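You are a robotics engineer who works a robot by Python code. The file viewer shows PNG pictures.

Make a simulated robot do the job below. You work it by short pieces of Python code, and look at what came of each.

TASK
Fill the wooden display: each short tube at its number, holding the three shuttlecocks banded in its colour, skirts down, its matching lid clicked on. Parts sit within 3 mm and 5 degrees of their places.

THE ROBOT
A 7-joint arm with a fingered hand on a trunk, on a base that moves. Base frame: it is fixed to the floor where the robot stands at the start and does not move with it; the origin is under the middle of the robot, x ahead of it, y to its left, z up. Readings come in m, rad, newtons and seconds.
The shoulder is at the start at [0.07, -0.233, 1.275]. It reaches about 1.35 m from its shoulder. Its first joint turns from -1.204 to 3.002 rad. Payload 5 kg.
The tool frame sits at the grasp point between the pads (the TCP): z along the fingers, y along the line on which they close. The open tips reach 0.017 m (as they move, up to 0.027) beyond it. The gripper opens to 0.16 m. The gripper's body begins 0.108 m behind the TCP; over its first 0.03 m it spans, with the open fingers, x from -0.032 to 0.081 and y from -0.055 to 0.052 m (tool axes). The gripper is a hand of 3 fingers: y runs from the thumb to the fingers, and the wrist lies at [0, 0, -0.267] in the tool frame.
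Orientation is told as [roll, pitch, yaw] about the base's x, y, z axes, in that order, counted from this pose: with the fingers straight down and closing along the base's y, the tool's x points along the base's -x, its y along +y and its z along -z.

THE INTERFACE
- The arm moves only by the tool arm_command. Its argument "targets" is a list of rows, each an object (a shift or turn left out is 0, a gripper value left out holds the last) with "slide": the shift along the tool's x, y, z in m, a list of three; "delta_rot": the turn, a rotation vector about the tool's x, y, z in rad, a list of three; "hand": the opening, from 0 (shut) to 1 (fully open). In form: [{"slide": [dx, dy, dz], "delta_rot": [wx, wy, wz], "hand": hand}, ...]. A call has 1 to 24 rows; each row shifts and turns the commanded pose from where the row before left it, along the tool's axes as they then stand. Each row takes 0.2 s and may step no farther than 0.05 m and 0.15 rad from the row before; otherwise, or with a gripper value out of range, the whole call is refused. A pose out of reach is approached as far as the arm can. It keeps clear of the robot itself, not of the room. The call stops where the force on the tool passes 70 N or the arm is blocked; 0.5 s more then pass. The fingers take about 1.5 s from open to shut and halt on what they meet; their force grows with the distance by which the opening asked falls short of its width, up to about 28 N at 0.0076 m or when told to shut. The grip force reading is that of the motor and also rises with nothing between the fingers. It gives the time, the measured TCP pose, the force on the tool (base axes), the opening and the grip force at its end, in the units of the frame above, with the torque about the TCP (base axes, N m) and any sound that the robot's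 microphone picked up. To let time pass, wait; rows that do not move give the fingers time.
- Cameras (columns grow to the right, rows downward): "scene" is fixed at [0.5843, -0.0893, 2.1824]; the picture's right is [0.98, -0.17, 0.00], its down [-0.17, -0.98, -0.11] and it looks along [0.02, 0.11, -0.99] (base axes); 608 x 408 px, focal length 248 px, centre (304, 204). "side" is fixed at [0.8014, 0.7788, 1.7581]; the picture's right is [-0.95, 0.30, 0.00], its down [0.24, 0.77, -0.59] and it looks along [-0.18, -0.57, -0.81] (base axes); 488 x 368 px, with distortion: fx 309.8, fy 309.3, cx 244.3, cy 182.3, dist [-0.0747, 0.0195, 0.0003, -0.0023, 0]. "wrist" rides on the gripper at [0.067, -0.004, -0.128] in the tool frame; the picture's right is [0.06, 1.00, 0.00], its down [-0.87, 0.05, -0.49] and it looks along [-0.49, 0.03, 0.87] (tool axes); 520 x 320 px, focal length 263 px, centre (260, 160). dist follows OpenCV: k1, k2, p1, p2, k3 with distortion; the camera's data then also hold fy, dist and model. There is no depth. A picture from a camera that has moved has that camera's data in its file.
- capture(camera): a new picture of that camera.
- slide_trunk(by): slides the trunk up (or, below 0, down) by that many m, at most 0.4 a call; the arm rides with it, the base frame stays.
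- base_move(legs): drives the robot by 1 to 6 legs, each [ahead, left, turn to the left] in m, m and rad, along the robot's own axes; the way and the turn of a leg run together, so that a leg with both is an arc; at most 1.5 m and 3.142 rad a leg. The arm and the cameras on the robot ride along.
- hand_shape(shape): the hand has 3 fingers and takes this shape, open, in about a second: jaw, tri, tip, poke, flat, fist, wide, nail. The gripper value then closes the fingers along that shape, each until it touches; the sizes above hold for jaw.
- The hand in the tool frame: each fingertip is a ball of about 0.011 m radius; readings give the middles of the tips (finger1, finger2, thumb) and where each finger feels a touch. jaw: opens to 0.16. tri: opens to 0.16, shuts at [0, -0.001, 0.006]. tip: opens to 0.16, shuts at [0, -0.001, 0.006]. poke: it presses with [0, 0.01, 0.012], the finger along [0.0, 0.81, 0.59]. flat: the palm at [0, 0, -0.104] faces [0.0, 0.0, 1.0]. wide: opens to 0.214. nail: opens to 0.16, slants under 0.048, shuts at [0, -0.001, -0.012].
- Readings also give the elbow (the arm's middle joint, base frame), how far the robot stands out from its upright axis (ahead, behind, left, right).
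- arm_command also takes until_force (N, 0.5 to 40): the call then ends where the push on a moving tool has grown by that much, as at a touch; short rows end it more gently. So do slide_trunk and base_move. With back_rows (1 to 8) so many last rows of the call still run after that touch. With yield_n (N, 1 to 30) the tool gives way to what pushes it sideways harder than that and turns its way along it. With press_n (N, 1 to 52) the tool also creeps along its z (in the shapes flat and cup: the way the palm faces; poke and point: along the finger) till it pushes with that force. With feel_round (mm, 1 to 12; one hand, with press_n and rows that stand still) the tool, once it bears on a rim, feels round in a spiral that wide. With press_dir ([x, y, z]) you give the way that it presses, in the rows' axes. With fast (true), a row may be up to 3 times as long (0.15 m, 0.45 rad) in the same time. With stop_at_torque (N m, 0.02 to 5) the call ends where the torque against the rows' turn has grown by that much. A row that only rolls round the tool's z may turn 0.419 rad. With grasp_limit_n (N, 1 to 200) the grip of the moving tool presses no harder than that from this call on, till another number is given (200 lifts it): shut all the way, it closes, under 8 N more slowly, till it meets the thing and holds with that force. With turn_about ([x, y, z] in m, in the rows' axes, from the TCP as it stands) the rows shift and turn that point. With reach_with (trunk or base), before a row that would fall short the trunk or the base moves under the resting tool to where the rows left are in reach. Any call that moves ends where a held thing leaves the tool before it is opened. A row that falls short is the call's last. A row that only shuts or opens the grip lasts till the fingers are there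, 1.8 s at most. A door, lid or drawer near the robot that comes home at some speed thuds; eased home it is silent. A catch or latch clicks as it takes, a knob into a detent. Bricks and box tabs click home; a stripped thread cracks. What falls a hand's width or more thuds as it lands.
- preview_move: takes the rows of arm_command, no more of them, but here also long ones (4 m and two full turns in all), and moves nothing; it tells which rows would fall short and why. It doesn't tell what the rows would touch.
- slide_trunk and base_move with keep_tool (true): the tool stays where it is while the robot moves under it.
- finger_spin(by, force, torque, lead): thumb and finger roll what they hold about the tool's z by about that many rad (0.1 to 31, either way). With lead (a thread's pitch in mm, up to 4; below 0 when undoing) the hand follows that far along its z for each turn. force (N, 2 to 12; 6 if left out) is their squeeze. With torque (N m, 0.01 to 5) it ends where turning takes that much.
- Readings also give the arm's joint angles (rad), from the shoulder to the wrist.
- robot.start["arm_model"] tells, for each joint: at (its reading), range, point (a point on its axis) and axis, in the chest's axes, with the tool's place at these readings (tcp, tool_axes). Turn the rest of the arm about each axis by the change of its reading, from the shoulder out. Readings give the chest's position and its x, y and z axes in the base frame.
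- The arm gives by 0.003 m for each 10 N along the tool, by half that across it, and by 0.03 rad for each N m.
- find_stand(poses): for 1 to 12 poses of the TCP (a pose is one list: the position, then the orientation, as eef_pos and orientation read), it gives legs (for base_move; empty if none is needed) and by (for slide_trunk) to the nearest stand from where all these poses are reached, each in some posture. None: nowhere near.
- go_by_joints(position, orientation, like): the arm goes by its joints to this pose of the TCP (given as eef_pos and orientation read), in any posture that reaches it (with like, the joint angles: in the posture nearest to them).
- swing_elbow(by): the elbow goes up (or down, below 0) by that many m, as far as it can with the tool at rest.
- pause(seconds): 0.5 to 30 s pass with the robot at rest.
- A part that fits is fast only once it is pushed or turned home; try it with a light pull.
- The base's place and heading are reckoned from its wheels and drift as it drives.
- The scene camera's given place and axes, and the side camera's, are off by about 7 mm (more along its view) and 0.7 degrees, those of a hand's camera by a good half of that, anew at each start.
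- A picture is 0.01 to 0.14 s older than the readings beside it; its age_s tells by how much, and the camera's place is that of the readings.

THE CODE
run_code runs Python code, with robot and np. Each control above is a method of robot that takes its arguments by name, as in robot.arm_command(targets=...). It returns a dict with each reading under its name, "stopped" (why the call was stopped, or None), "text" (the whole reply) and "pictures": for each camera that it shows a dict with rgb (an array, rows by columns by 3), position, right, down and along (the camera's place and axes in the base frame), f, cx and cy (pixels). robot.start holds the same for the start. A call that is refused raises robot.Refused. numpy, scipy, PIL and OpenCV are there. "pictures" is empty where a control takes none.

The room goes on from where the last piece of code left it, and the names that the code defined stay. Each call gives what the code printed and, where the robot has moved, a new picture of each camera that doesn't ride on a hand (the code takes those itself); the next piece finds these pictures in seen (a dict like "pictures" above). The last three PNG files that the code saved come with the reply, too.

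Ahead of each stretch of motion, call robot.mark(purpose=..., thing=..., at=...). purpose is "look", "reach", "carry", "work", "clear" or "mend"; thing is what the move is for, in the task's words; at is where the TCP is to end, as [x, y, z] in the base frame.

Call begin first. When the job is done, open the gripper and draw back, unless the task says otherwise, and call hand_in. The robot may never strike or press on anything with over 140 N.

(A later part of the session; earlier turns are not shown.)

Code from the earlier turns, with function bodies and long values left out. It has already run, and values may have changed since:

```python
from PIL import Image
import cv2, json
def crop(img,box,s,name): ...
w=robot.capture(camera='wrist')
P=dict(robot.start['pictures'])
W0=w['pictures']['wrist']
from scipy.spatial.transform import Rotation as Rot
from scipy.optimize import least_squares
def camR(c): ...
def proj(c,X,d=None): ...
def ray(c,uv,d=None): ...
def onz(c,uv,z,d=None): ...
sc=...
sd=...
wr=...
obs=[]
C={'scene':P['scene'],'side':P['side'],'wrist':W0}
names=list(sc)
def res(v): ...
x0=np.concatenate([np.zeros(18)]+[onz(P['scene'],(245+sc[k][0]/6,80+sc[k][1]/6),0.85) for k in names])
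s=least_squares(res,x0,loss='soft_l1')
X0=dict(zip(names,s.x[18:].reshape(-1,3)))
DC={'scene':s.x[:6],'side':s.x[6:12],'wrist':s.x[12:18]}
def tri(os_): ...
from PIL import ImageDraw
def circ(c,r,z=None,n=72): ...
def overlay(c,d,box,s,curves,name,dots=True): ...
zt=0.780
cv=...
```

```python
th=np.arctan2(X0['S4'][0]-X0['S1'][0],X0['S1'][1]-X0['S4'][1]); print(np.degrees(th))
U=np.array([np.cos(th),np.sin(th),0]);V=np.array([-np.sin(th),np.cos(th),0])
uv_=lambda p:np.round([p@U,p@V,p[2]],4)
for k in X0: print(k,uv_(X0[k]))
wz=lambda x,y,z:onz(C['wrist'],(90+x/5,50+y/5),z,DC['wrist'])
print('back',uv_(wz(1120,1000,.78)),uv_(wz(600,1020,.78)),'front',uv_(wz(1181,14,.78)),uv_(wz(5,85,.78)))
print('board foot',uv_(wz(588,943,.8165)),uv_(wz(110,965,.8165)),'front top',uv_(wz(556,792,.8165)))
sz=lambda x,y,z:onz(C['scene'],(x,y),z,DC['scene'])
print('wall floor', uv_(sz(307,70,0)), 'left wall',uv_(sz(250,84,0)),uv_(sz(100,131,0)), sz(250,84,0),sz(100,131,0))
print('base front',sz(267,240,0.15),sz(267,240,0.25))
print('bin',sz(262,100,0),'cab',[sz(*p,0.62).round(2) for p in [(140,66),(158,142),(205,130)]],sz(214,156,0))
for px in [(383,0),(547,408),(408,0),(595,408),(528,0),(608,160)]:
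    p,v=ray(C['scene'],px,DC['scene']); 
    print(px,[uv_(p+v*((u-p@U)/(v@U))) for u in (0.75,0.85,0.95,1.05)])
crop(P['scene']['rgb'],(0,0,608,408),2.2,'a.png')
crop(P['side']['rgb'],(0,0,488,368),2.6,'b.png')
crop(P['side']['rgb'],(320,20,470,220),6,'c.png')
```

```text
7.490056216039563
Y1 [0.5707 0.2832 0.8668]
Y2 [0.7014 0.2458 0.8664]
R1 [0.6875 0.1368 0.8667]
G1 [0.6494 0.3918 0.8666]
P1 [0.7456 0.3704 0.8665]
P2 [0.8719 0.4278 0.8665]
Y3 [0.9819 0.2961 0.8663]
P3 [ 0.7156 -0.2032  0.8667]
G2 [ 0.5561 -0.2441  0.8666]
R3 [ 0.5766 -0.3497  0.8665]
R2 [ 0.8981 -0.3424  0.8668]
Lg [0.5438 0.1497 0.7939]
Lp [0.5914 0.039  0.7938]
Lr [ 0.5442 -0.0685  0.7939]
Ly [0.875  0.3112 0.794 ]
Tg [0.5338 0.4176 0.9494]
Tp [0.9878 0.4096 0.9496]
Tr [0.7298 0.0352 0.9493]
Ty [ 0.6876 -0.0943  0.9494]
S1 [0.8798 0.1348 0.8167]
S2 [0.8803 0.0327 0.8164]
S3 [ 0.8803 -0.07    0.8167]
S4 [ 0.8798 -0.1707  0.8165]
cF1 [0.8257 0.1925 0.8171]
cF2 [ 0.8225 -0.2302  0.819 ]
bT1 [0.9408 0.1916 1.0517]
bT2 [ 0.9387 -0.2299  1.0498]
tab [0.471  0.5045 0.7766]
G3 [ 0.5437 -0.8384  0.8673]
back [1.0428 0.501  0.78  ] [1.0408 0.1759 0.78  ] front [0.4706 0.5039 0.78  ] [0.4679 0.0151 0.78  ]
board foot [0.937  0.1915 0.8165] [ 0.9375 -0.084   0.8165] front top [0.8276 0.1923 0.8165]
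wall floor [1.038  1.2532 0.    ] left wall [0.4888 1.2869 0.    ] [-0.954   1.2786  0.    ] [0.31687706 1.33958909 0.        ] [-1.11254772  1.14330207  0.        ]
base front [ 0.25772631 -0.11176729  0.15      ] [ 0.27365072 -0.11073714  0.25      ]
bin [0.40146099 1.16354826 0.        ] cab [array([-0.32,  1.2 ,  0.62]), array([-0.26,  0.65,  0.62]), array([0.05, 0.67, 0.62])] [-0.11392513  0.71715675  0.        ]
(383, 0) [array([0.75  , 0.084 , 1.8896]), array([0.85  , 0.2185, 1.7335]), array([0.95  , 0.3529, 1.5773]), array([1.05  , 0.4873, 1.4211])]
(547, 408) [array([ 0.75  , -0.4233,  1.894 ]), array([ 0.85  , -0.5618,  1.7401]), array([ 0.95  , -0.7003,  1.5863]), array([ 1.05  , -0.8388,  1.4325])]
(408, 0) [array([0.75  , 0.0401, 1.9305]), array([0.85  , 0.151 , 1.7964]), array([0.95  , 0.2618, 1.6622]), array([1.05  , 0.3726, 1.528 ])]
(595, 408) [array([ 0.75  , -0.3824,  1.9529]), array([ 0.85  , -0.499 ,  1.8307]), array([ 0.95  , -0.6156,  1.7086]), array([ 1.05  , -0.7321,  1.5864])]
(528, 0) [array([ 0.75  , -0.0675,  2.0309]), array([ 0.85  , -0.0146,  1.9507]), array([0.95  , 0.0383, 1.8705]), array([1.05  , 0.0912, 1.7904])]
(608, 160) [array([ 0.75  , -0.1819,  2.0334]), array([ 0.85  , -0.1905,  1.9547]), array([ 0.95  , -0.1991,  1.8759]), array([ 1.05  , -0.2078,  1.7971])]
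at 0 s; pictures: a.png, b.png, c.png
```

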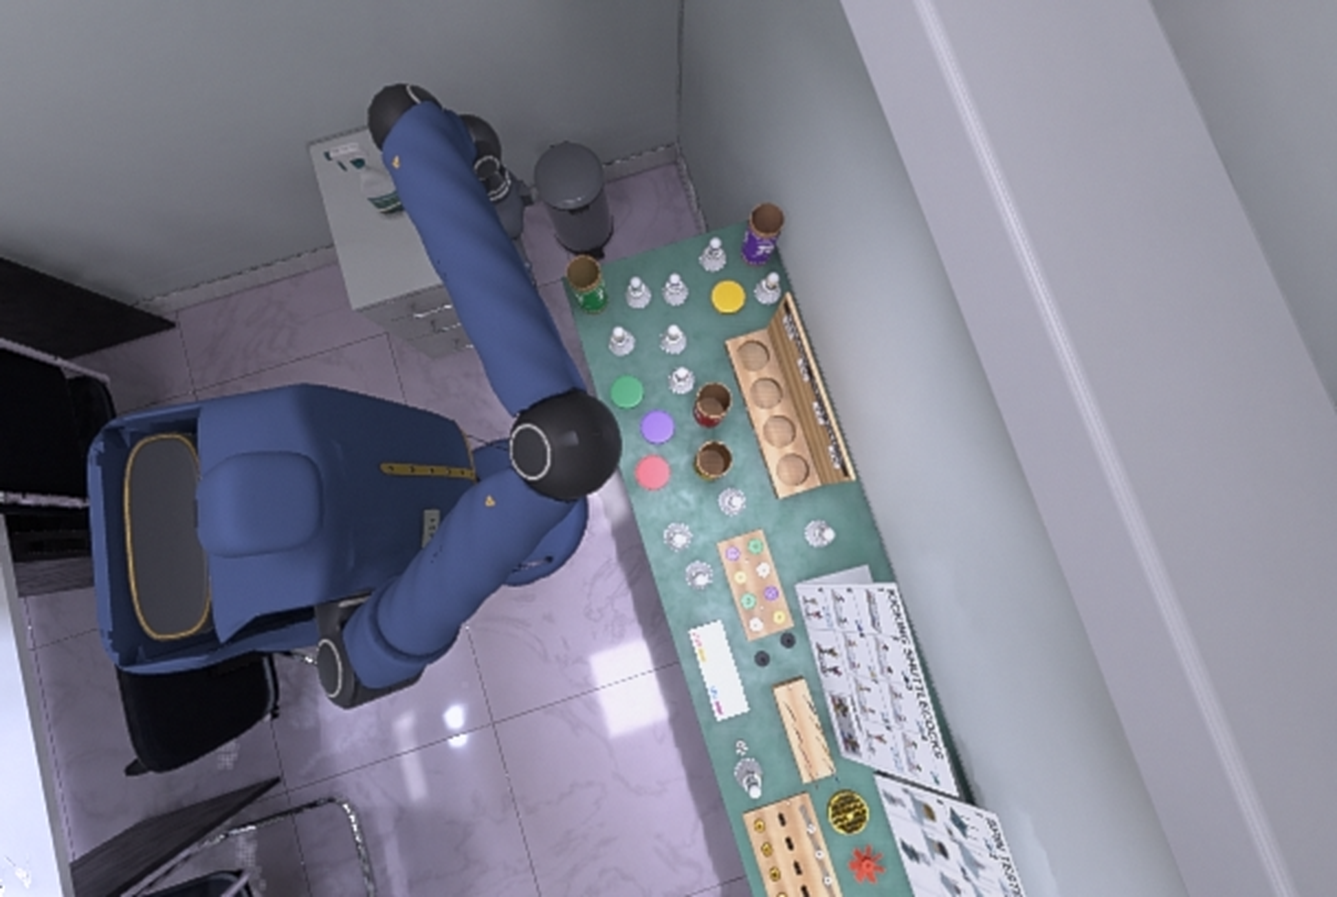

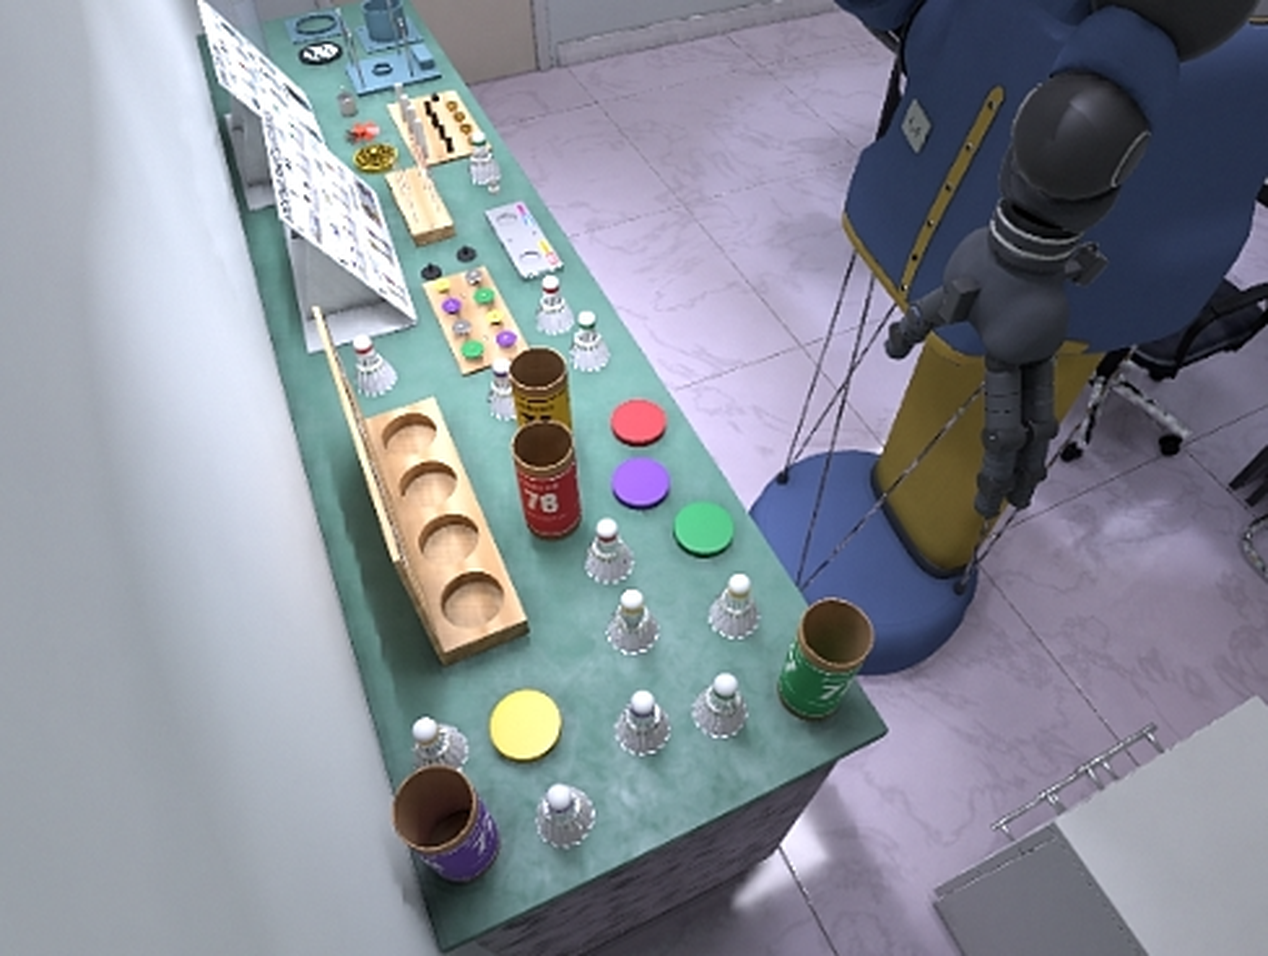

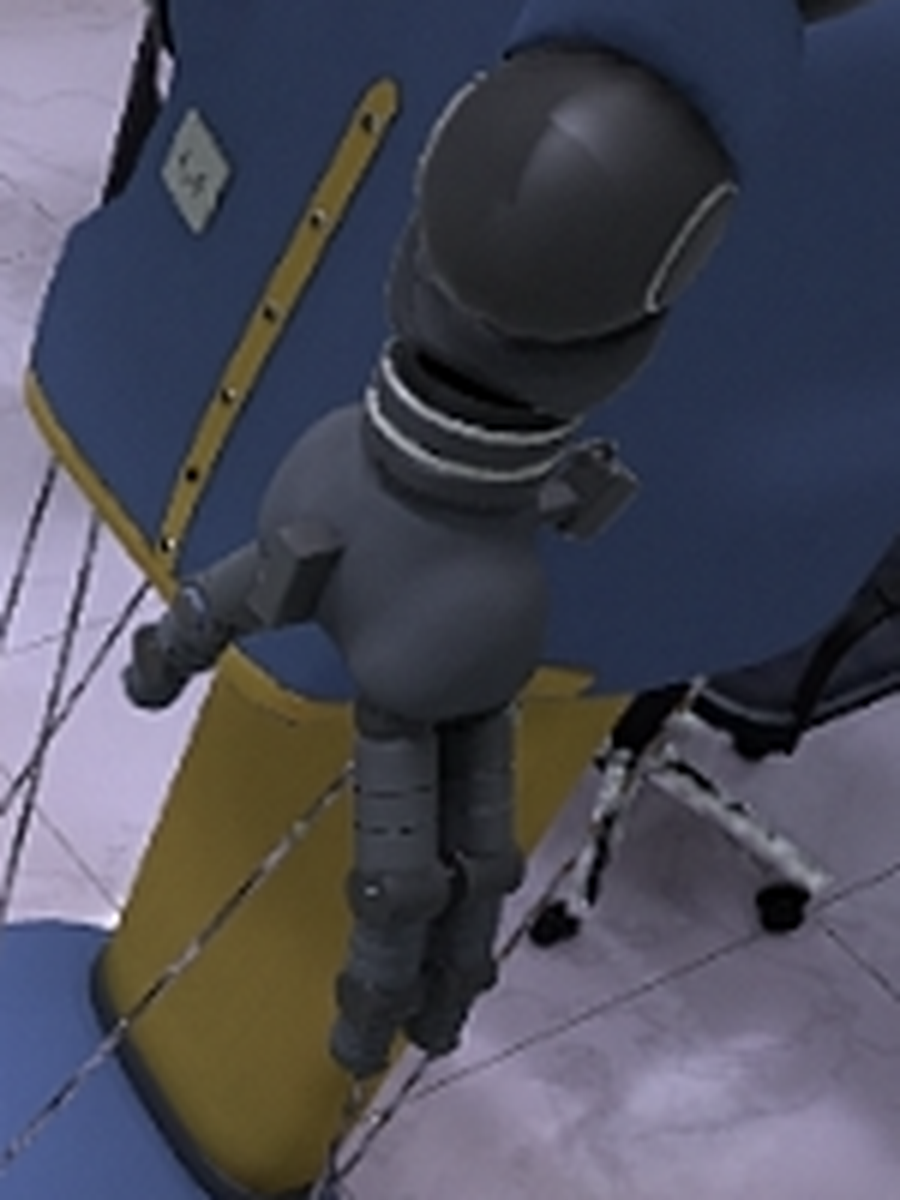

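```python
print('skirting',uv_(wz(1200,440,0)),[uv_(wz(1200,486,z)) for z in (.06,.08,.1)])
yaw0=th
poses=[[*X0[k][:2],z,0,0,y] for k,z,y in [('G3',.87,yaw0),('G3',1.0,yaw0),('Tp',.96,yaw0),('Tp',1.1,yaw0),('Y3',.87,yaw0),('Lr',.8,yaw0),('R2',.87,yaw0),('Tg',1.1,yaw0),('Tg',.96,yaw0),('S4',.96,yaw0),('S1',.96,yaw0+.6),('Lg',.8,yaw0)]]
poses=[[float(a) for a in p] for p in poses]
print(robot.find_stand(poses=poses)['text'])
for p in poses: print(np.round(p,2),robot.find_stand(poses=[p])['text'])
```

```text
skirting [1.0335 0.7284 0.    ] [array([1.0607, 0.7164, 0.06  ]), array([1.0503, 0.7112, 0.08  ]), array([1.0399, 0.7059, 0.1   ])]
legs: [[0.15, 0.15, 0.0], [0.0, 0.0, 0.262]]
by: 0.1
[ 0.65 -0.76  0.87  0.    0.    0.13] legs: []
by: 0.0
[ 0.65 -0.76  1.    0.    0.    0.13] legs: []
by: 0.0
[0.93 0.53 0.96 0.   0.   0.13] legs: [[0.225, 0.225, 0.0]]
by: 0.0
[0.93 0.53 1.1  0.   0.   0.13] legs: [[0.225, 0.225, 0.0]]
by: 0.0
[0.93 0.42 0.87 0.   0.   0.13] legs: [[0.225, 0.15, 0.0]]
by: 0.0
[0.55 0.   0.8  0.   0.   0.13] legs: []
by: 0.0
[ 0.94 -0.22  0.87  0.    0.    0.13] legs: []
by: -0.1
[0.47 0.48 1.1  0.   0.   0.13] legs: [[0.0, 0.075, 0.0]]
by: 0.0
[0.47 0.48 0.96 0.   0.   0.13] legs: [[0.0, 0.075, 0.0]]
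by: 0.0
[ 0.89 -0.05  0.96  0.    0.    0.13] legs: []
by: 0.0
[0.85 0.25 0.96 0.   0.   0.73] legs: [[0.075, 0.0, 0.0]]
by: 0.0
[0.52 0.22 0.8  0.   0.   0.13] legs: []
by: 0.0
at 0 s; pictures: scene, side
```

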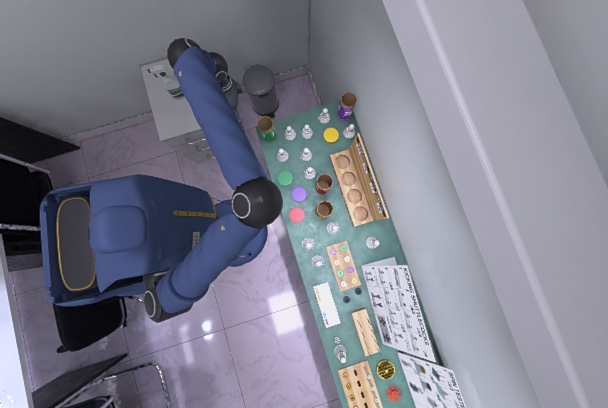

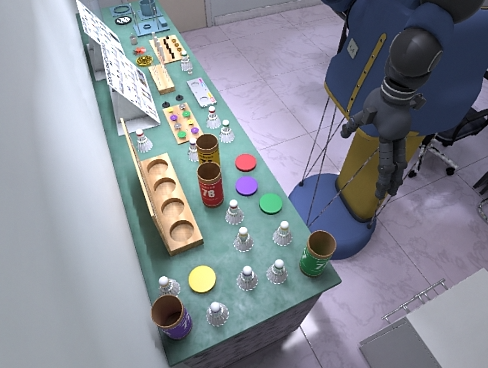

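```python
AM=robot.start['arm_model']
q0=np.array(AM['at']);QR=np.array(AM['range']);JP=np.array(AM['point']);JA=np.array(AM['axis']);JA/=np.linalg.norm(JA,axis=1)[:,None]
T0p=np.array(AM['tcp']);T0R=np.array(AM['tool_axes']).T
def rodr(a,t):
    K=np.array([[0,-a[2],a[1]],[a[2],0,-a[0]],[-a[1],a[0],0]]);return np.eye(3)+np.sin(t)*K+(1-np.cos(t))*K@K
def fk(q,full=False):
    R=np.eye(3);t=np.zeros(3);pts=[];axs=[]
    for i in range(7):
        p=R@JP[i]+t;a=R@JA[i];pts.append(p);axs.append(a)
        Ri=rodr(a,q[i]-q0[i]);R=Ri@R;t=Ri@(t-p)+p
    if full: return R@T0p+t,R@T0R,np.array(pts),np.array(axs)
    return R@T0p+t,R@T0R
RD=np.diag([-1.,1,-1])
def Rof(o): return Rot.from_euler('xyz',o).as_matrix()@RD
def ik(p,R,q,iters=60,lim=0.0):
    q=q.copy();mid=QR.mean(1);hw=(QR[:,1]-QR[:,0])/2
    for it in range(iters):
        P_,R_,pts,axs=fk(q,True)
        e=np.concatenate([p-P_,0.3*Rot.from_matrix(R@R_.T).as_rotvec()])
        J=np.vstack([np.cross(axs,P_-pts).T,0.3*axs.T])
        Ji=J.T@np.linalg.inv(J@J.T+1e-4*np.eye(6))
        g=-((q-mid)/hw)**5/hw*0.3*(it<iters-12)
        dq=Ji@e+(np.eye(7)-Ji@J)@g
        dq*=min(1,0.3/max(1e-9,np.abs(dq).max()))
        q=np.clip(q+dq,QR[:,0],QR[:,1])
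    return q,np.linalg.norm(e),np.min(np.minimum(q-QR[:,0],QR[:,1]-q))
tests=[('G3',.87,0),('G3',1.06,0),('Tp',.96,0),('Tp',1.13,0),('Y3',.87,0),('Y3',1.13,0),('Lr',.8,0),('R2',.87,0),('R2',1.1,0),('Tg',1.13,0),('Tg',.96,0),('S4',.96,0),('S1',.96,.6),('Lg',.8,0),('Ly',.8,0),('G2',1.06,0)]
def evalstand(bx,by,hd,dz,verbose=False):
    Rc=rodr([0,0,1],hd);c=np.array([bx,by,1.2747+dz]);out=[]
    for k,z,y in tests:
        p=np.array([*X0[k][:2],z]);q,e,m=ik(Rc.T@(p-c),Rc.T@Rof([0,0,th+y]),np.array([1.2,0.3,-0.8,1.3,-0.8,0.3,1.0]),40)
        out.append(m if e<0.002 else -e)
        if verbose: print(k,z,q.round(2),round(e,4),round(m,2),(Rc@fk(q,True)[2][3]+c).round(2))
    return np.array(out)
for st in [(0,0,0,0),(.15,.15,.26,.1),(.12,.22,.26,0),(.12,.22,.26,.1),(.12,.22,.5,0),(.12,.22,.5,.1),(.12,.25,.13,.1),(.12,.15,.6,.1),(.12,.22,.5,.2),(.1,.1,.8,.1)]:
    print(st,evalstand(*st).round(2))
```

```text
(0, 0, 0, 0) [ 0.04 -0.02 -0.32 -0.31 -0.23 -0.19  0.36  0.28  0.24 -0.05 -0.08  0.3
  0.19  0.31 -0.28  0.26]
(0.15, 0.15, 0.26, 0.1) [ 0.67  0.45  0.3   0.31  0.32  0.33  0.02  0.18  0.03  0.28  0.21  0.2
  0.34  0.17  0.33 -0.14]
(0.12, 0.22, 0.26, 0) [ 0.57  0.42  0.31  0.31  0.32  0.31 -0.06  0.08  0.    0.3   0.27  0.13
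  0.3  -0.01  0.34 -0.03]
(0.12, 0.22, 0.26, 0.1) [ 0.67  0.51  0.31  0.32  0.32  0.32  0.06  0.17  0.    0.26  0.31  0.17
  0.31  0.12  0.34 -0.03]
(0.12, 0.22, 0.5, 0) [ 0.48  0.3   0.3   0.28  0.29  0.25 -0.1   0.04 -0.33  0.18  0.15 -0.08
  0.21 -0.08  0.31 -0.06]
(0.12, 0.22, 0.5, 0.1) [ 0.61  0.39  0.31  0.29  0.3   0.27 -0.01  0.21 -0.01  0.15  0.2  -0.01
  0.24  0.03  0.32 -0.06]
(0.12, 0.25, 0.13, 0.1) [ 0.26  0.29  0.3   0.32  0.32  0.33  0.1   0.22  0.1   0.26  0.27  0.22
  0.33  0.15  0.34 -0.1 ]
(0.12, 0.15, 0.6, 0.1) [ 0.5   0.25  0.29  0.28  0.29  0.26 -0.02  0.31  0.41  0.25  0.29 -0.01
  0.23  0.07  0.31 -0.13]
(0.12, 0.22, 0.5, 0.2) [ 0.59  0.49  0.31  0.3   0.31  0.28  0.17  0.37 -0.    0.16  0.29  0.14
  0.26  0.21  0.33 -0.02]
(0.1, 0.1, 0.8, 0.1) [ 0.27  0.12  0.26  0.24  0.26  0.2  -0.03  0.64  0.4   0.26  0.31  0.27
  0.15  0.07  0.29 -0.14]
at 0 s; pictures: none, as the robot has not moved
```

```python
import time
def track(ps,Rs,q,n=6):
    out=[]
    for p,R in zip(ps,Rs):
        q,e,m=ik(p,R,q,16);out.append((q,e,m))
    return out
def evalpath(bx,by,hd,dz,seq,verbose=False):
    Rc=rodr([0,0,1],hd);c=np.array([bx,by,1.2747+dz]);q=q0.copy();p,R=fk(q);out=[]
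    for k,z,y in seq:
        p1=Rc.T@(np.array([*X0[k][:2],z])-c);R1=Rc.T@Rof([0,0,th+y]);rv=Rot.from_matrix(R1@R.T).as_rotvec()
        n=max(2,int(np.linalg.norm(p1-p)/0.12)+1);mm=9
        for t in np.linspace(0,1,n+1)[1:]:
            q,e,m=ik(p+(p1-p)*t,Rot.from_rotvec(rv*t).as_matrix()@R,q,22);mm=min(mm,m if e<.003 else -e)
        p,R=p1,R1;out.append(mm)
        if verbose: print(k,z,q.round(2),round(e,4),round(mm,2),(Rc@fk(q,True)[2][3]+c).round(2))
    return np.array(out)
seq=[('R1',1.06,0),('R1',.87,0),('Tr',1.06,0),('R2',1.1,0),('R2',.87,0),('R3',1.06,0),('R3',.87,0),('Lr',.8,0),('Tr',1.0,0),('S4',1.1,0),('S4',.96,0),('G2',1.06,0),('G2',.87,0),('Tg',1.06,0),('Tg',.96,0),('G3',1.06,0),('G3',.87,0),('Lg',.8,0),('Tp',1.1,0),('Tp',.96,0),('Y3',.87,0),('Ly',.8,0),('S1',.96,.6)]
t=time.time();evalpath(.1,.2,.26,.1,seq,True);print(time.time()-t)
evalpath(0,0,0,0,seq[:13],True)
```

```text
R1 1.06 [ 2.08  0.56 -2.1   2.31 -1.11  0.16  1.79] 0.0 0.21 [ 0.72 -0.16  1.6 ]
R1 0.87 [ 1.72  0.54 -2.14  2.19 -1.09 -0.17  1.69] 0.0 0.25 [ 0.77 -0.14  1.43]
Tr 1.06 [ 2.08  0.78 -2.13  2.27 -1.21  0.16  1.54] 0.0 0.25 [ 0.68 -0.27  1.56]
R2 1.1 [ 2.23  1.14 -2.33  1.66 -1.41  0.25  0.57] 0.0 0.06 [ 0.57 -0.43  1.52]
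R2 0.87 [ 1.72  1.16 -2.11  1.58 -1.17  0.05  0.55] 0.0 0.17 [ 0.6  -0.43  1.39]
R3 1.06 [ 1.06  1.78 -1.03  2.35 -1.47  0.1   0.74] 0.0347 -0.05 [ 0.31 -0.56  1.43]
R3 0.87 [ 0.61  1.7  -1.1   2.24 -1.12 -0.2   0.65] 0.0 0.18 [ 0.36 -0.55  1.42]
Lr 0.8 [ 1.11  1.11 -1.7   2.42 -1.35 -0.54  1.4 ] 0.0 0.09 [ 0.59 -0.41  1.25]
Tr 1.0 [ 1.93  0.79 -2.09  2.24 -1.21  0.04  1.52] 0.0 0.11 [ 0.7  -0.27  1.51]
S4 1.1 [ 2.18  0.98 -2.27  1.87 -1.32  0.27  0.93] 0.0 0.15 [ 0.62 -0.37  1.55]
S4 0.96 [ 1.9   1.01 -2.18  1.84 -1.22  0.09  0.92] 0.0 0.2 [ 0.65 -0.37  1.46]
G2 1.06 [ 1.93  1.6  -1.75  2.51 -1.47  0.14  1.07] 0.1036 -0.1 [ 0.39 -0.55  1.38]
G2 0.87 [ 1.37  1.55 -1.8   2.4  -1.27 -0.32  0.93] 0.0 -0.01 [ 0.41 -0.54  1.36]
Tg 1.06 [ 2.03 -0.03 -1.87  2.18 -1.05  0.21  2.33] 0.0 -0.05 [0.7  0.17 1.62]
Tg 0.96 [ 1.86 -0.07 -1.96  2.14 -1.07  0.04  2.29] 0.0 0.33 [0.72 0.2  1.52]
G3 1.06 [ 0.25  2.03 -1.02  1.35 -0.93  0.59 -0.19] 0.0 -0.1 [ 0.32 -0.52  1.6 ]
G3 0.87 [ 0.21  1.82 -1.11  1.28 -0.75  0.47 -0.13] 0.0 0.63 [ 0.36 -0.54  1.48]
Lg 0.8 [ 1.49  0.45 -2.13  2.34 -1.17 -0.45  1.95] 0.0 0.06 [ 0.78 -0.08  1.32]
Tp 1.1 [ 1.96 -0.01 -2.15  1.22 -1.15  0.56  1.36] 0.0 0.29 [0.72 0.16 1.57]
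Tp 0.96 [ 1.77 -0.01 -2.13  1.18 -1.12  0.4   1.35] 0.0 0.34 [0.75 0.17 1.47]
Y3 0.87 [ 1.66  0.19 -2.1   1.32 -1.1   0.21  1.29] 0.0 0.36 [0.78 0.06 1.41]
Ly 0.8 [ 1.56  0.22 -2.05  1.52 -1.09  0.02  1.44] 0.0 0.37 [0.78 0.05 1.36]
S1 0.96 [ 1.85  0.53 -2.12  1.82 -1.13  0.14  0.79] 0.0 0.34 [ 0.76 -0.13  1.5 ]
0.6953914165496826
R1 1.06 [ 2.15 -0.05 -2.    1.67 -1.05  0.53  1.61] 0.0 0.15 [ 0.54 -0.17  1.57]
R1 0.87 [ 1.86 -0.08 -2.04  1.64 -1.06  0.26  1.58] 0.0 0.33 [ 0.6  -0.16  1.42]
Tr 1.06 [ 2.12  0.09 -2.04  1.68 -1.1   0.51  1.45] 0.0 0.36 [ 0.55 -0.25  1.56]
R2 1.1 [ 2.13  0.34 -2.33  1.26 -1.2   0.66  0.71] 0.0 0.23 [ 0.54 -0.4   1.54]
R2 0.87 [ 1.81  0.4  -2.2   1.26 -1.13  0.37  0.74] 0.0 0.3 [ 0.58 -0.43  1.38]
R3 1.06 [ 2.28  0.81 -2.19  2.17 -1.25  0.35  1.13] 0.0 0.21 [ 0.39 -0.62  1.53]
R3 0.87 [ 1.93  0.83 -2.17  2.14 -1.17  0.03  1.12] 0.0 0.26 [ 0.45 -0.63  1.4 ]
Lr 0.8 [ 1.75  0.3  -2.08  2.13 -1.1  -0.08  1.63] 0.0 0.32 [ 0.61 -0.37  1.36]
Tr 1.0 [ 2.04  0.09 -2.04  1.69 -1.1   0.42  1.46] 0.0 0.37 [ 0.58 -0.25  1.51]
S4 1.1 [ 2.13  0.2  -2.24  1.35 -1.16  0.66  0.97] 0.0 0.31 [ 0.55 -0.31  1.55]
S4 0.96 [ 1.95  0.23 -2.19  1.37 -1.12  0.46  1.  ] 0.0 0.33 [ 0.59 -0.33  1.46]
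G2 1.06 [ 2.25  0.66 -2.1   2.25 -1.18  0.36  1.38] 0.0 0.26 [ 0.44 -0.55  1.55]
G2 0.87 [ 1.91  0.65 -2.15  2.22 -1.12  0.01  1.36] 0.0 0.26 [ 0.51 -0.55  1.41]
at 0 s; pictures: none, as the robot has not moved
```

```python
st=robot.start
def pose(r): return np.array(r['eef_pos'],float),Rof(r['orientation'])
p,R=pose(st)
print(st['eef_pos'],st['orientation'],R.T@(W0['position']-p),(R.T@camR(W0)).round(4))
def sphere_sil(c,X,r,d=None,n=60):
    cp=np.array(c['position'])+(camR(c)@d[:3] if d is not None else 0)
    v=X-cp;L=np.linalg.norm(v);v/=L;a=np.cross(v,[0.3,0.5,0.1]);a/=np.linalg.norm(a);b=np.cross(v,a)
    t=np.linspace(0,2*np.pi,n);rr=r*np.sqrt(1-r*r/L/L)
    return X-v*r*r/L+rr*(np.outer(np.cos(t),a)+np.outer(np.sin(t),b))
W0g=dict(W0);W0g['rgb']=(255*(W0['rgb']/255.)**0.55).astype(np.uint8)
cv=[(sphere_sil(W0,p+R@np.array(t),0.011),'red') for t in st['fingertips']]
overlay(W0g,None,(0,80,160,240),7,cv,'a.png')
overlay(W0g,None,(360,80,520,240),7,cv,'b.png')
Sg=dict(P['side']);Sg['rgb']=(255*(Sg['rgb']/255.)**0.6).astype(np.uint8)
cv=[(sphere_sil(Sg,p+R@np.array(t),0.011,n=24),'red') for t in st['fingertips']]
q=np.array(st['joint angles']);_,_,pts,axs=fk(q,True);Rc=np.array(st['chest axes']).T;cp=np.array(st['chest position'])
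cv+=[(sphere_sil(Sg,cp+Rc@pts[4],0.05),'cyan'),(sphere_sil(Sg,cp+Rc@pts[5],0.05),'yellow')]
overlay(Sg,DC['side'],(320,20,470,220),6,cv,'c.png')
```

```text
[0.4047, 0.4267, 1.2268] [0.0, -0.001, -0.001] [ 0.06776843 -0.0047679  -0.12686783] [[ 6.360e-02 -8.703e-01 -4.883e-01]
 [ 9.980e-01  5.570e-02  3.080e-02]
 [ 4.000e-04 -4.893e-01  8.721e-01]]
at 0 s; pictures: a.png, b.png, c.png
```

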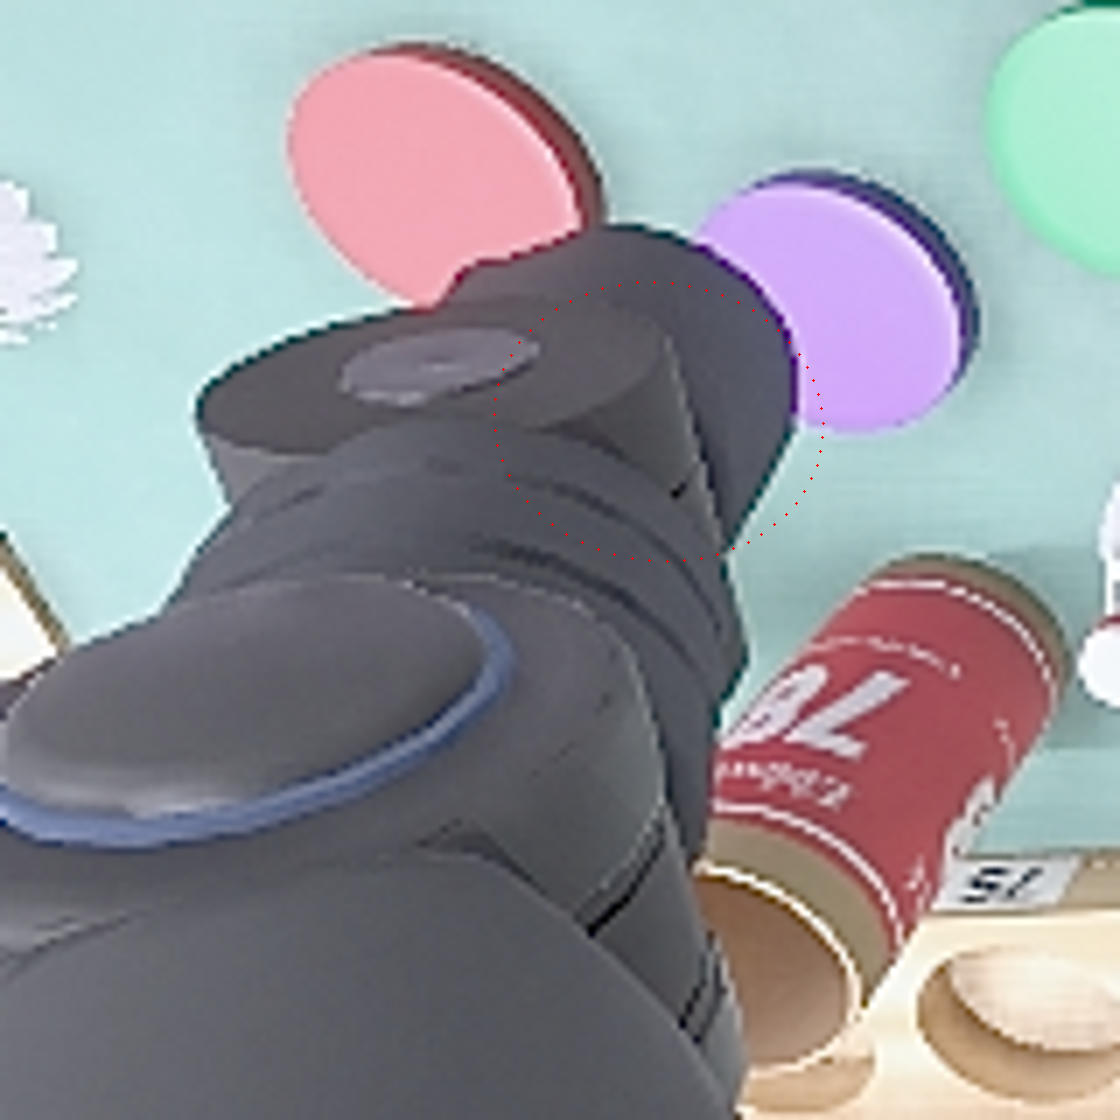

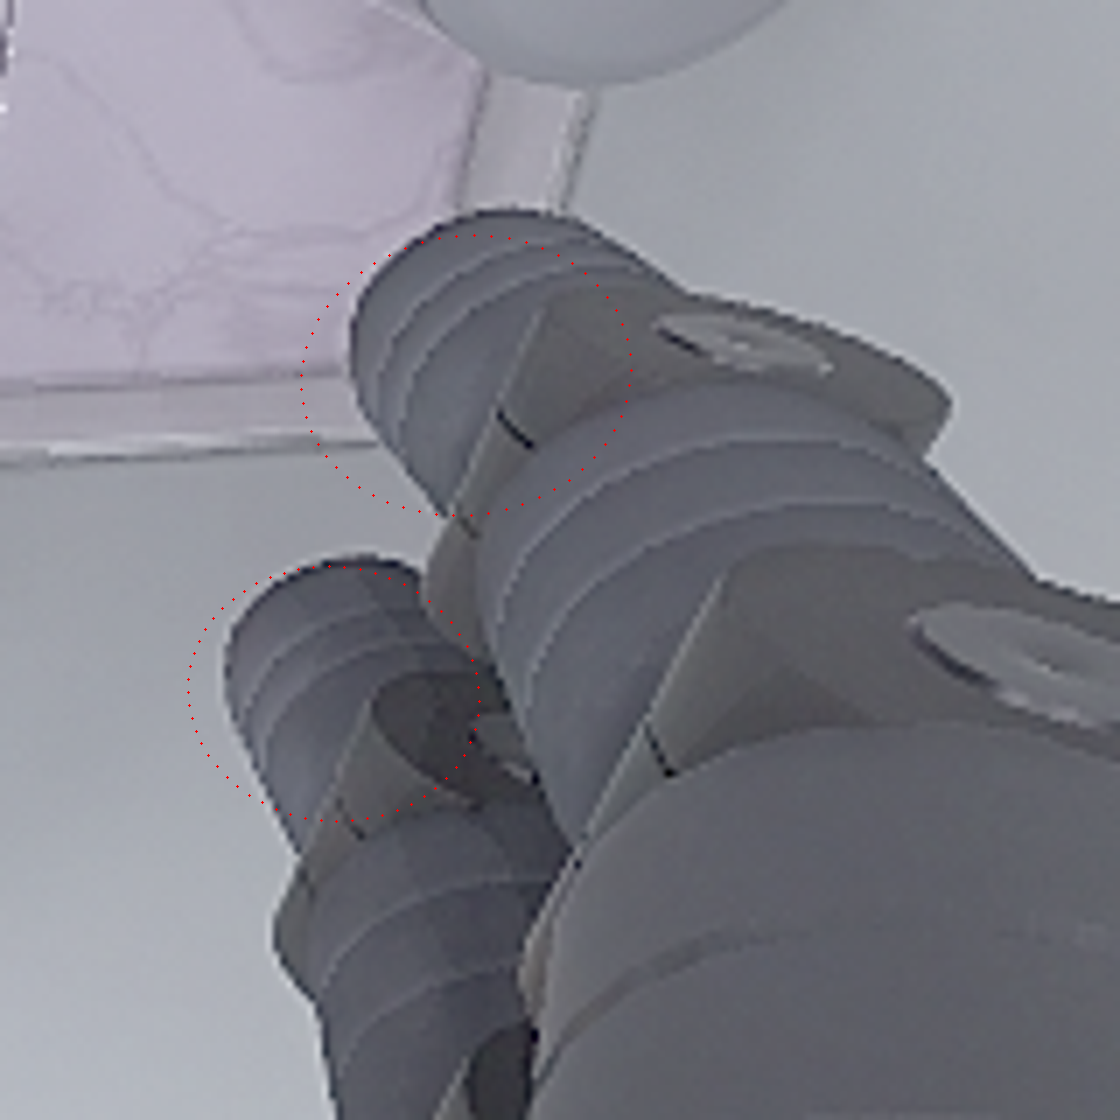

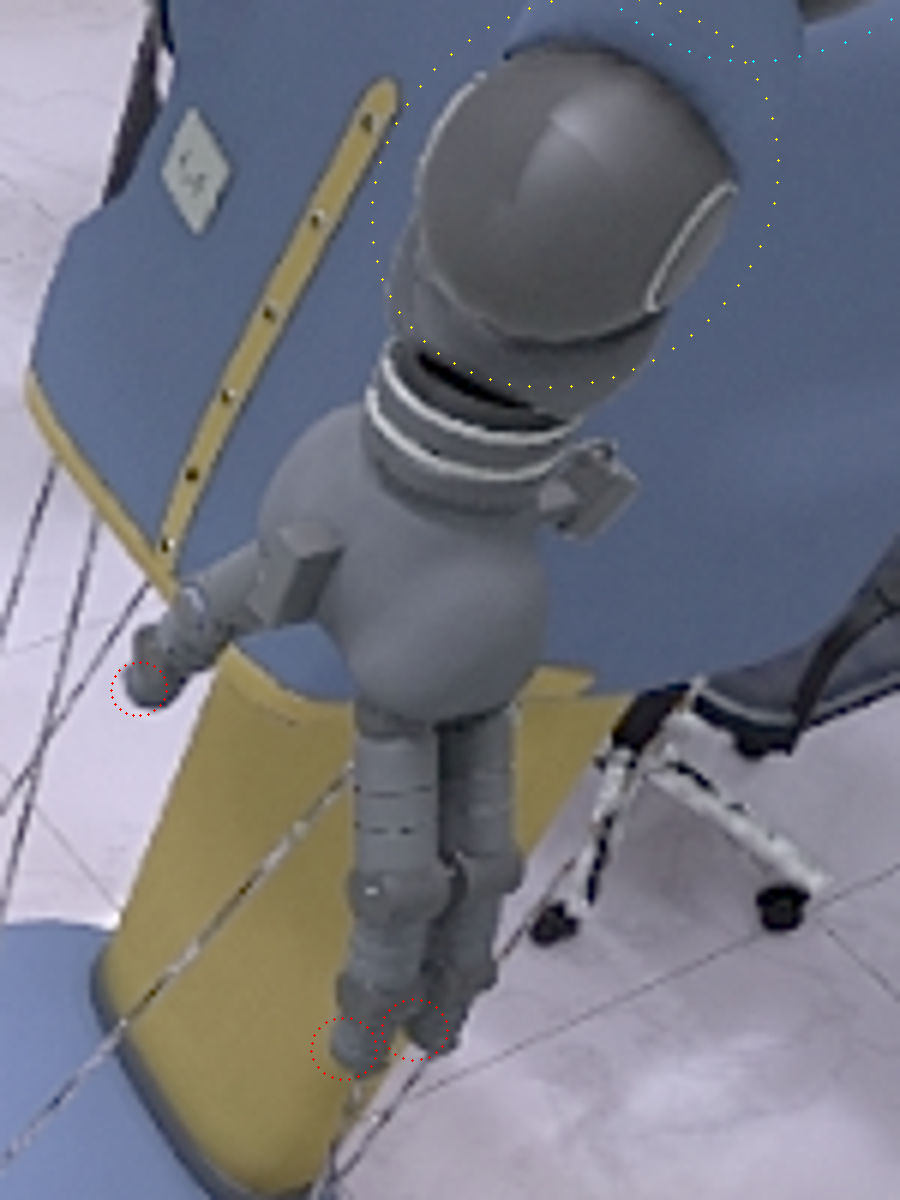

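```python
S=dict(r=robot.start,cp=np.array(robot.start['eef_pos'],float),cR=Rof([0,0,0]),hand=1.0)
SH=[]  # wrist shots
def yawR(y,pitch=0.0): return Rof([0,pitch,y])
def blend(pts,rad):
    pts=[np.array(p,float) for p in pts];out=[pts[0]]
    for i in range(1,len(pts)-1):
        a,b,c=pts[i-1],pts[i],pts[i+1];r=rad[i-1] if hasattr(rad,'__len__') else rad
        la,lc=np.linalg.norm(a-b),np.linalg.norm(c-b)
        ra=min(r,la*(1 if i==1 else .5));rc=min(r,lc*(1 if i==len(pts)-2 else .5))
        A=b+(a-b)/la*ra;Cc=b+(c-b)/lc*rc
        for t in np.linspace(0,1,15): out.append((1-t)**2*A+2*t*(1-t)*b+t*t*Cc)
    out.append(pts[-1]);return np.array(out)
def plan(wps,R1=None,hand=None,rad=0.06,vmax=0.047,v0=0.02,v1=0.012,acc=0.016,rspan=(0,1),hspan=(0,1)):
    path=blend([S['cp']]+list(wps),rad);s=np.r_[0,np.cumsum(np.linalg.norm(np.diff(path,axis=0),axis=1))];L=s[-1]
    R0=S['cR'];R1=R0 if R1 is None else R1;rv=Rot.from_matrix(R1@R0.T).as_rotvec()
    n=1
    while True:
        i=np.arange(n);v=np.minimum(vmax,np.minimum(v0+acc*i,v1+acc*(n-1-i)))
        if v.sum()>=L-1e-9:
            f=np.cumsum(v)/v.sum();g=np.clip((f-rspan[0])/(rspan[1]-rspan[0]),0,1)
            if np.max(np.diff(np.r_[0,g]))*np.linalg.norm(rv)<0.145: break
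        n+=1
    out=[]
    for fi,gi in zip(f,g):
        p=np.array([np.interp(fi*L,s,path[:,k]) for k in range(3)])
        h=None if hand is None else S['hand']+(hand-S['hand'])*np.clip((fi-hspan[0])/(hspan[1]-hspan[0]),0,1)
        out.append((p,Rot.from_rotvec(rv*gi).as_matrix()@R0,h))
    return out
def torows(traj,p=None,R=None):
    p=S['cp'] if p is None else p;R=S['cR'] if R is None else R;rows=[]
    for p1,R1,h in traj:
        r={'slide':[float(a) for a in R.T@(p1-p)],'delta_rot':[float(a) for a in Rot.from_matrix(R.T@R1).as_rotvec()]}
        if h is not None: r['hand']=float(np.clip(h,0,1))
        rows.append(r);p,R=p1,R1
    return rows
def brief(r):
    p,R=pose(r)
    print('t',r['time'],'pos',r['eef_pos'],'ori',r['orientation'],'err',((p-S['cp'])*1e3).round(1),(Rot.from_matrix(R@S['cR'].T).as_rotvec()).round(3),'F',r['force'],'w',r['grip_width'],r['grasp_force'],'stop',r['stopped'])
    ex=[l for l in r['text'].split('\n') if l.split(':')[0] not in ('time','eef_pos','orientation','force','ft_torque','grip_width','grasp_force','shape','fingertips','joint angles','elbow','trunk travel left (down, up)','robot x, y, heading','stands out','chest position','chest axes')]
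    if ex: print('   ',' | '.join(ex))
def run(traj,**kw):
    for i in range(0,len(traj),24):
        part=traj[i:i+24];r=robot.arm_command(targets=torows(part),**kw);S['r']=r
        hs=[h for _,_,h in part if h is not None]
        if hs:S['hand']=hs[-1]
        S['cp'],S['cR']=part[-1][0].copy(),part[-1][1].copy()
        brief(r)
        if r['stopped']:
            S['cp'],S['cR']=pose(r);break
    return r
def prev(traj):
    t=robot.preview_move(targets=torows(traj[:24]))['text'];print(len(traj),t);return t
def shot(tag,name=None,s=2.4):
    c=robot.capture(camera='wrist')['pictures']['wrist'];c=dict(c);c['r']=S['r'];c['tag']=tag;SH.append(c)
    if name: Image.fromarray(c['rgb']).resize((int(520*s),int(320*s)),Image.BICUBIC).save(name)
    return c
def mark(p,t,at): robot.mark(purpose=p,thing=t,at=[float(a) for a in at])
tgt=np.array([0.64,0.245,1.05])
tr=plan([tgt],yawR(-0.45),hand=0.36);prev(tr)
mark('reach','red-banded shuttlecock',[*X0['R1'][:2],0.87])
r=run(tr);print(r['text'])
c=shot('inR1','a.png')
```

```text
10 every row is in reach
fingertips at the last pose, as now bent (base frame): [[0.664, 0.332, 1.043], [0.691, 0.319, 1.043], [0.598, 0.162, 1.045]]
t 3.1 pos [0.6399, 0.2457, 1.0503] ori [0.006, -0.002, -0.447] err [-0.1  0.7  0.3] [ 0.005 -0.004  0.003] F [0.3, 0.1, 0.5] w 0.058 0.0 stop None
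    joints allow a turn about the tool's z of: [0.873, -3.665]
time: 3.1
eef_pos: [0.6399, 0.2457, 1.0503]
orientation: [0.006, -0.002, -0.447]
force: [0.3, 0.1, 0.5]
ft_torque: [0.04, 0.05, 0.0]
grip_width: 0.058
grasp_force: 0.0
shape: jaw
fingertips: [[0.0153, 0.038, 0.0058], [-0.0144, 0.0381, 0.0067], [0.0, -0.0415, 0.004]]
joint angles: [2.082, -0.052, -1.88, 1.703, -1.166, 0.456, 2.22]
elbow: [0.5612, -0.1672, 1.5369]
joints allow a turn about the tool's z of: [0.873, -3.665]
trunk travel left (down, up): [-0.665, 0.275]
robot x, y, heading: [-0.004, 0.0021, -0.003]
stands out: [0.7, 0.28, 0.331, 0.307]
chest position: [0.0059, -0.0019, 1.2734]
chest axes: [[1.0, -0.0001, -0.0045], [0.0001, 1.0, 0.0008], [0.0045, -0.0008, 1.0]]
at 3 s; pictures: scene, side, a.png
```

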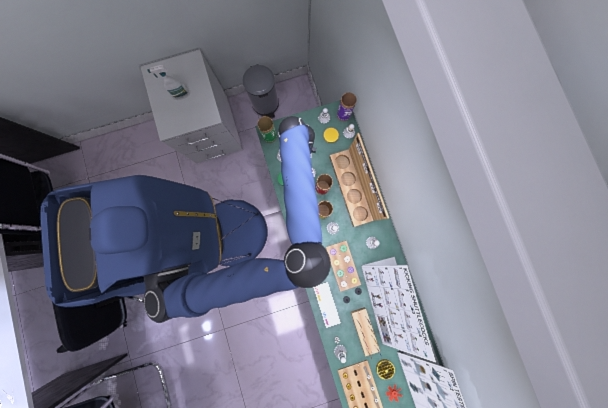

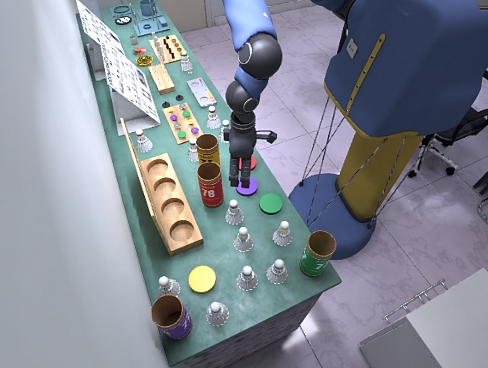

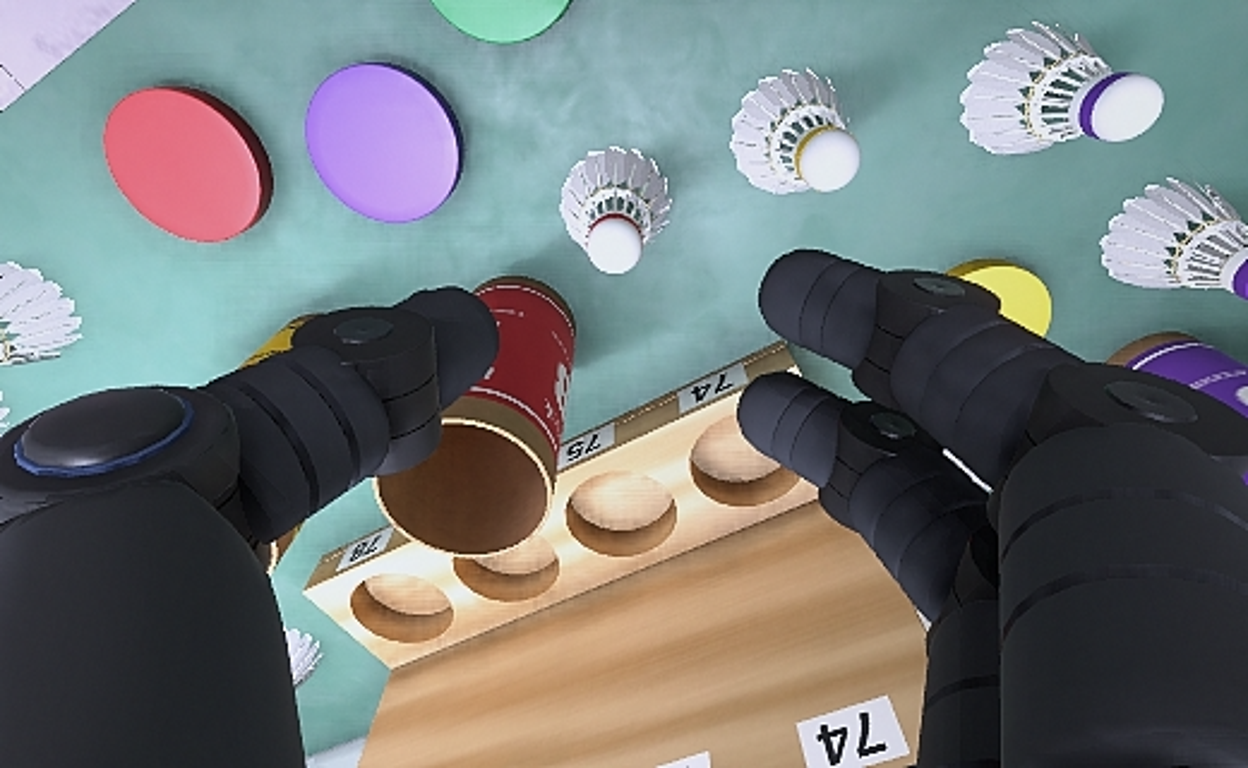

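```python
def intool(c,uv,x,d=None):
    p,R=pose(c['r']);o,v=ray(c,uv,d);o=R.T@(o-p);v=R.T@v;return (o+v*(x-o[0])/v[0]).round(4)
W0=dict(W0);W0['r']=robot.start;W0['tag']='start';SH.insert(0,W0)
c=SH[-1]
for nm,px,x in [('th dip',(365,328),.014),('th pip',(103,428),.017),('f dip',(940,287),.027),('f pip',(1152,401),.029),('f2 dip',(893,426),-.003)]:
    print(nm,intool(c,np.array(px)/2.4,x))
for nm,px,x in [('th dip',(440/7,80+365/7),.014),('th pip',(250/7,80+700/7),.017),('f dip',(360+742/7,80+345/7),.027),('f pip',(360+1050/7,80+655/7),.029)]:
    print('open',nm,intool(W0,np.array(px),x))
cv=[]
for k in ['Tg','Tp','Tr','Ty']: cv+=[(circ(X0[k],0.039),'cyan'),(circ(X0[k],0.039,zt),'red')]
for k in ['Lg','Lp','Lr','Ly']: cv+=[(circ(X0[k],0.043),'blue'),(circ(X0[k],0.043,zt),'red')]
for k in ['S1','S2','S3','S4']: cv+=[(circ(X0[k],0.041),'blue'),(circ(X0[k],0.041,0.792),'red')]
for k in names[:11]: cv+=[(circ(X0[k],0.033,zt),'red'),(sphere_sil(c,X0[k],0.013,DC['wrist'],n=24),'blue')]
p,R=pose(c['r'])
cv+=[(sphere_sil(c,p+R@np.array(t),0.011,DC['wrist']),'yellow') for t in c['r']['fingertips']]
overlay(c,DC['wrist'],(20,0,300,290),4.5,cv,'a.png')
overlay(c,DC['wrist'],(260,0,520,250),4.5,cv,'b.png')
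crop(seen['side']['rgb'],(200,60,300,220),8,'c.png')
```

```text
th dip [ 0.014  -0.0522 -0.0202]
th pip [ 0.017  -0.0708 -0.0606]
f dip [ 0.027   0.0557 -0.0151]
f pip [ 0.029   0.0628 -0.0597]
f2 dip [-0.003   0.054  -0.0175]
open th dip [ 0.014  -0.0924 -0.015 ]
open th pip [ 0.017  -0.0728 -0.0573]
open f dip [ 0.027   0.0928 -0.0143]
open f pip [ 0.029   0.0758 -0.0574]
at 3 s; pictures: a.png, b.png, c.png
```

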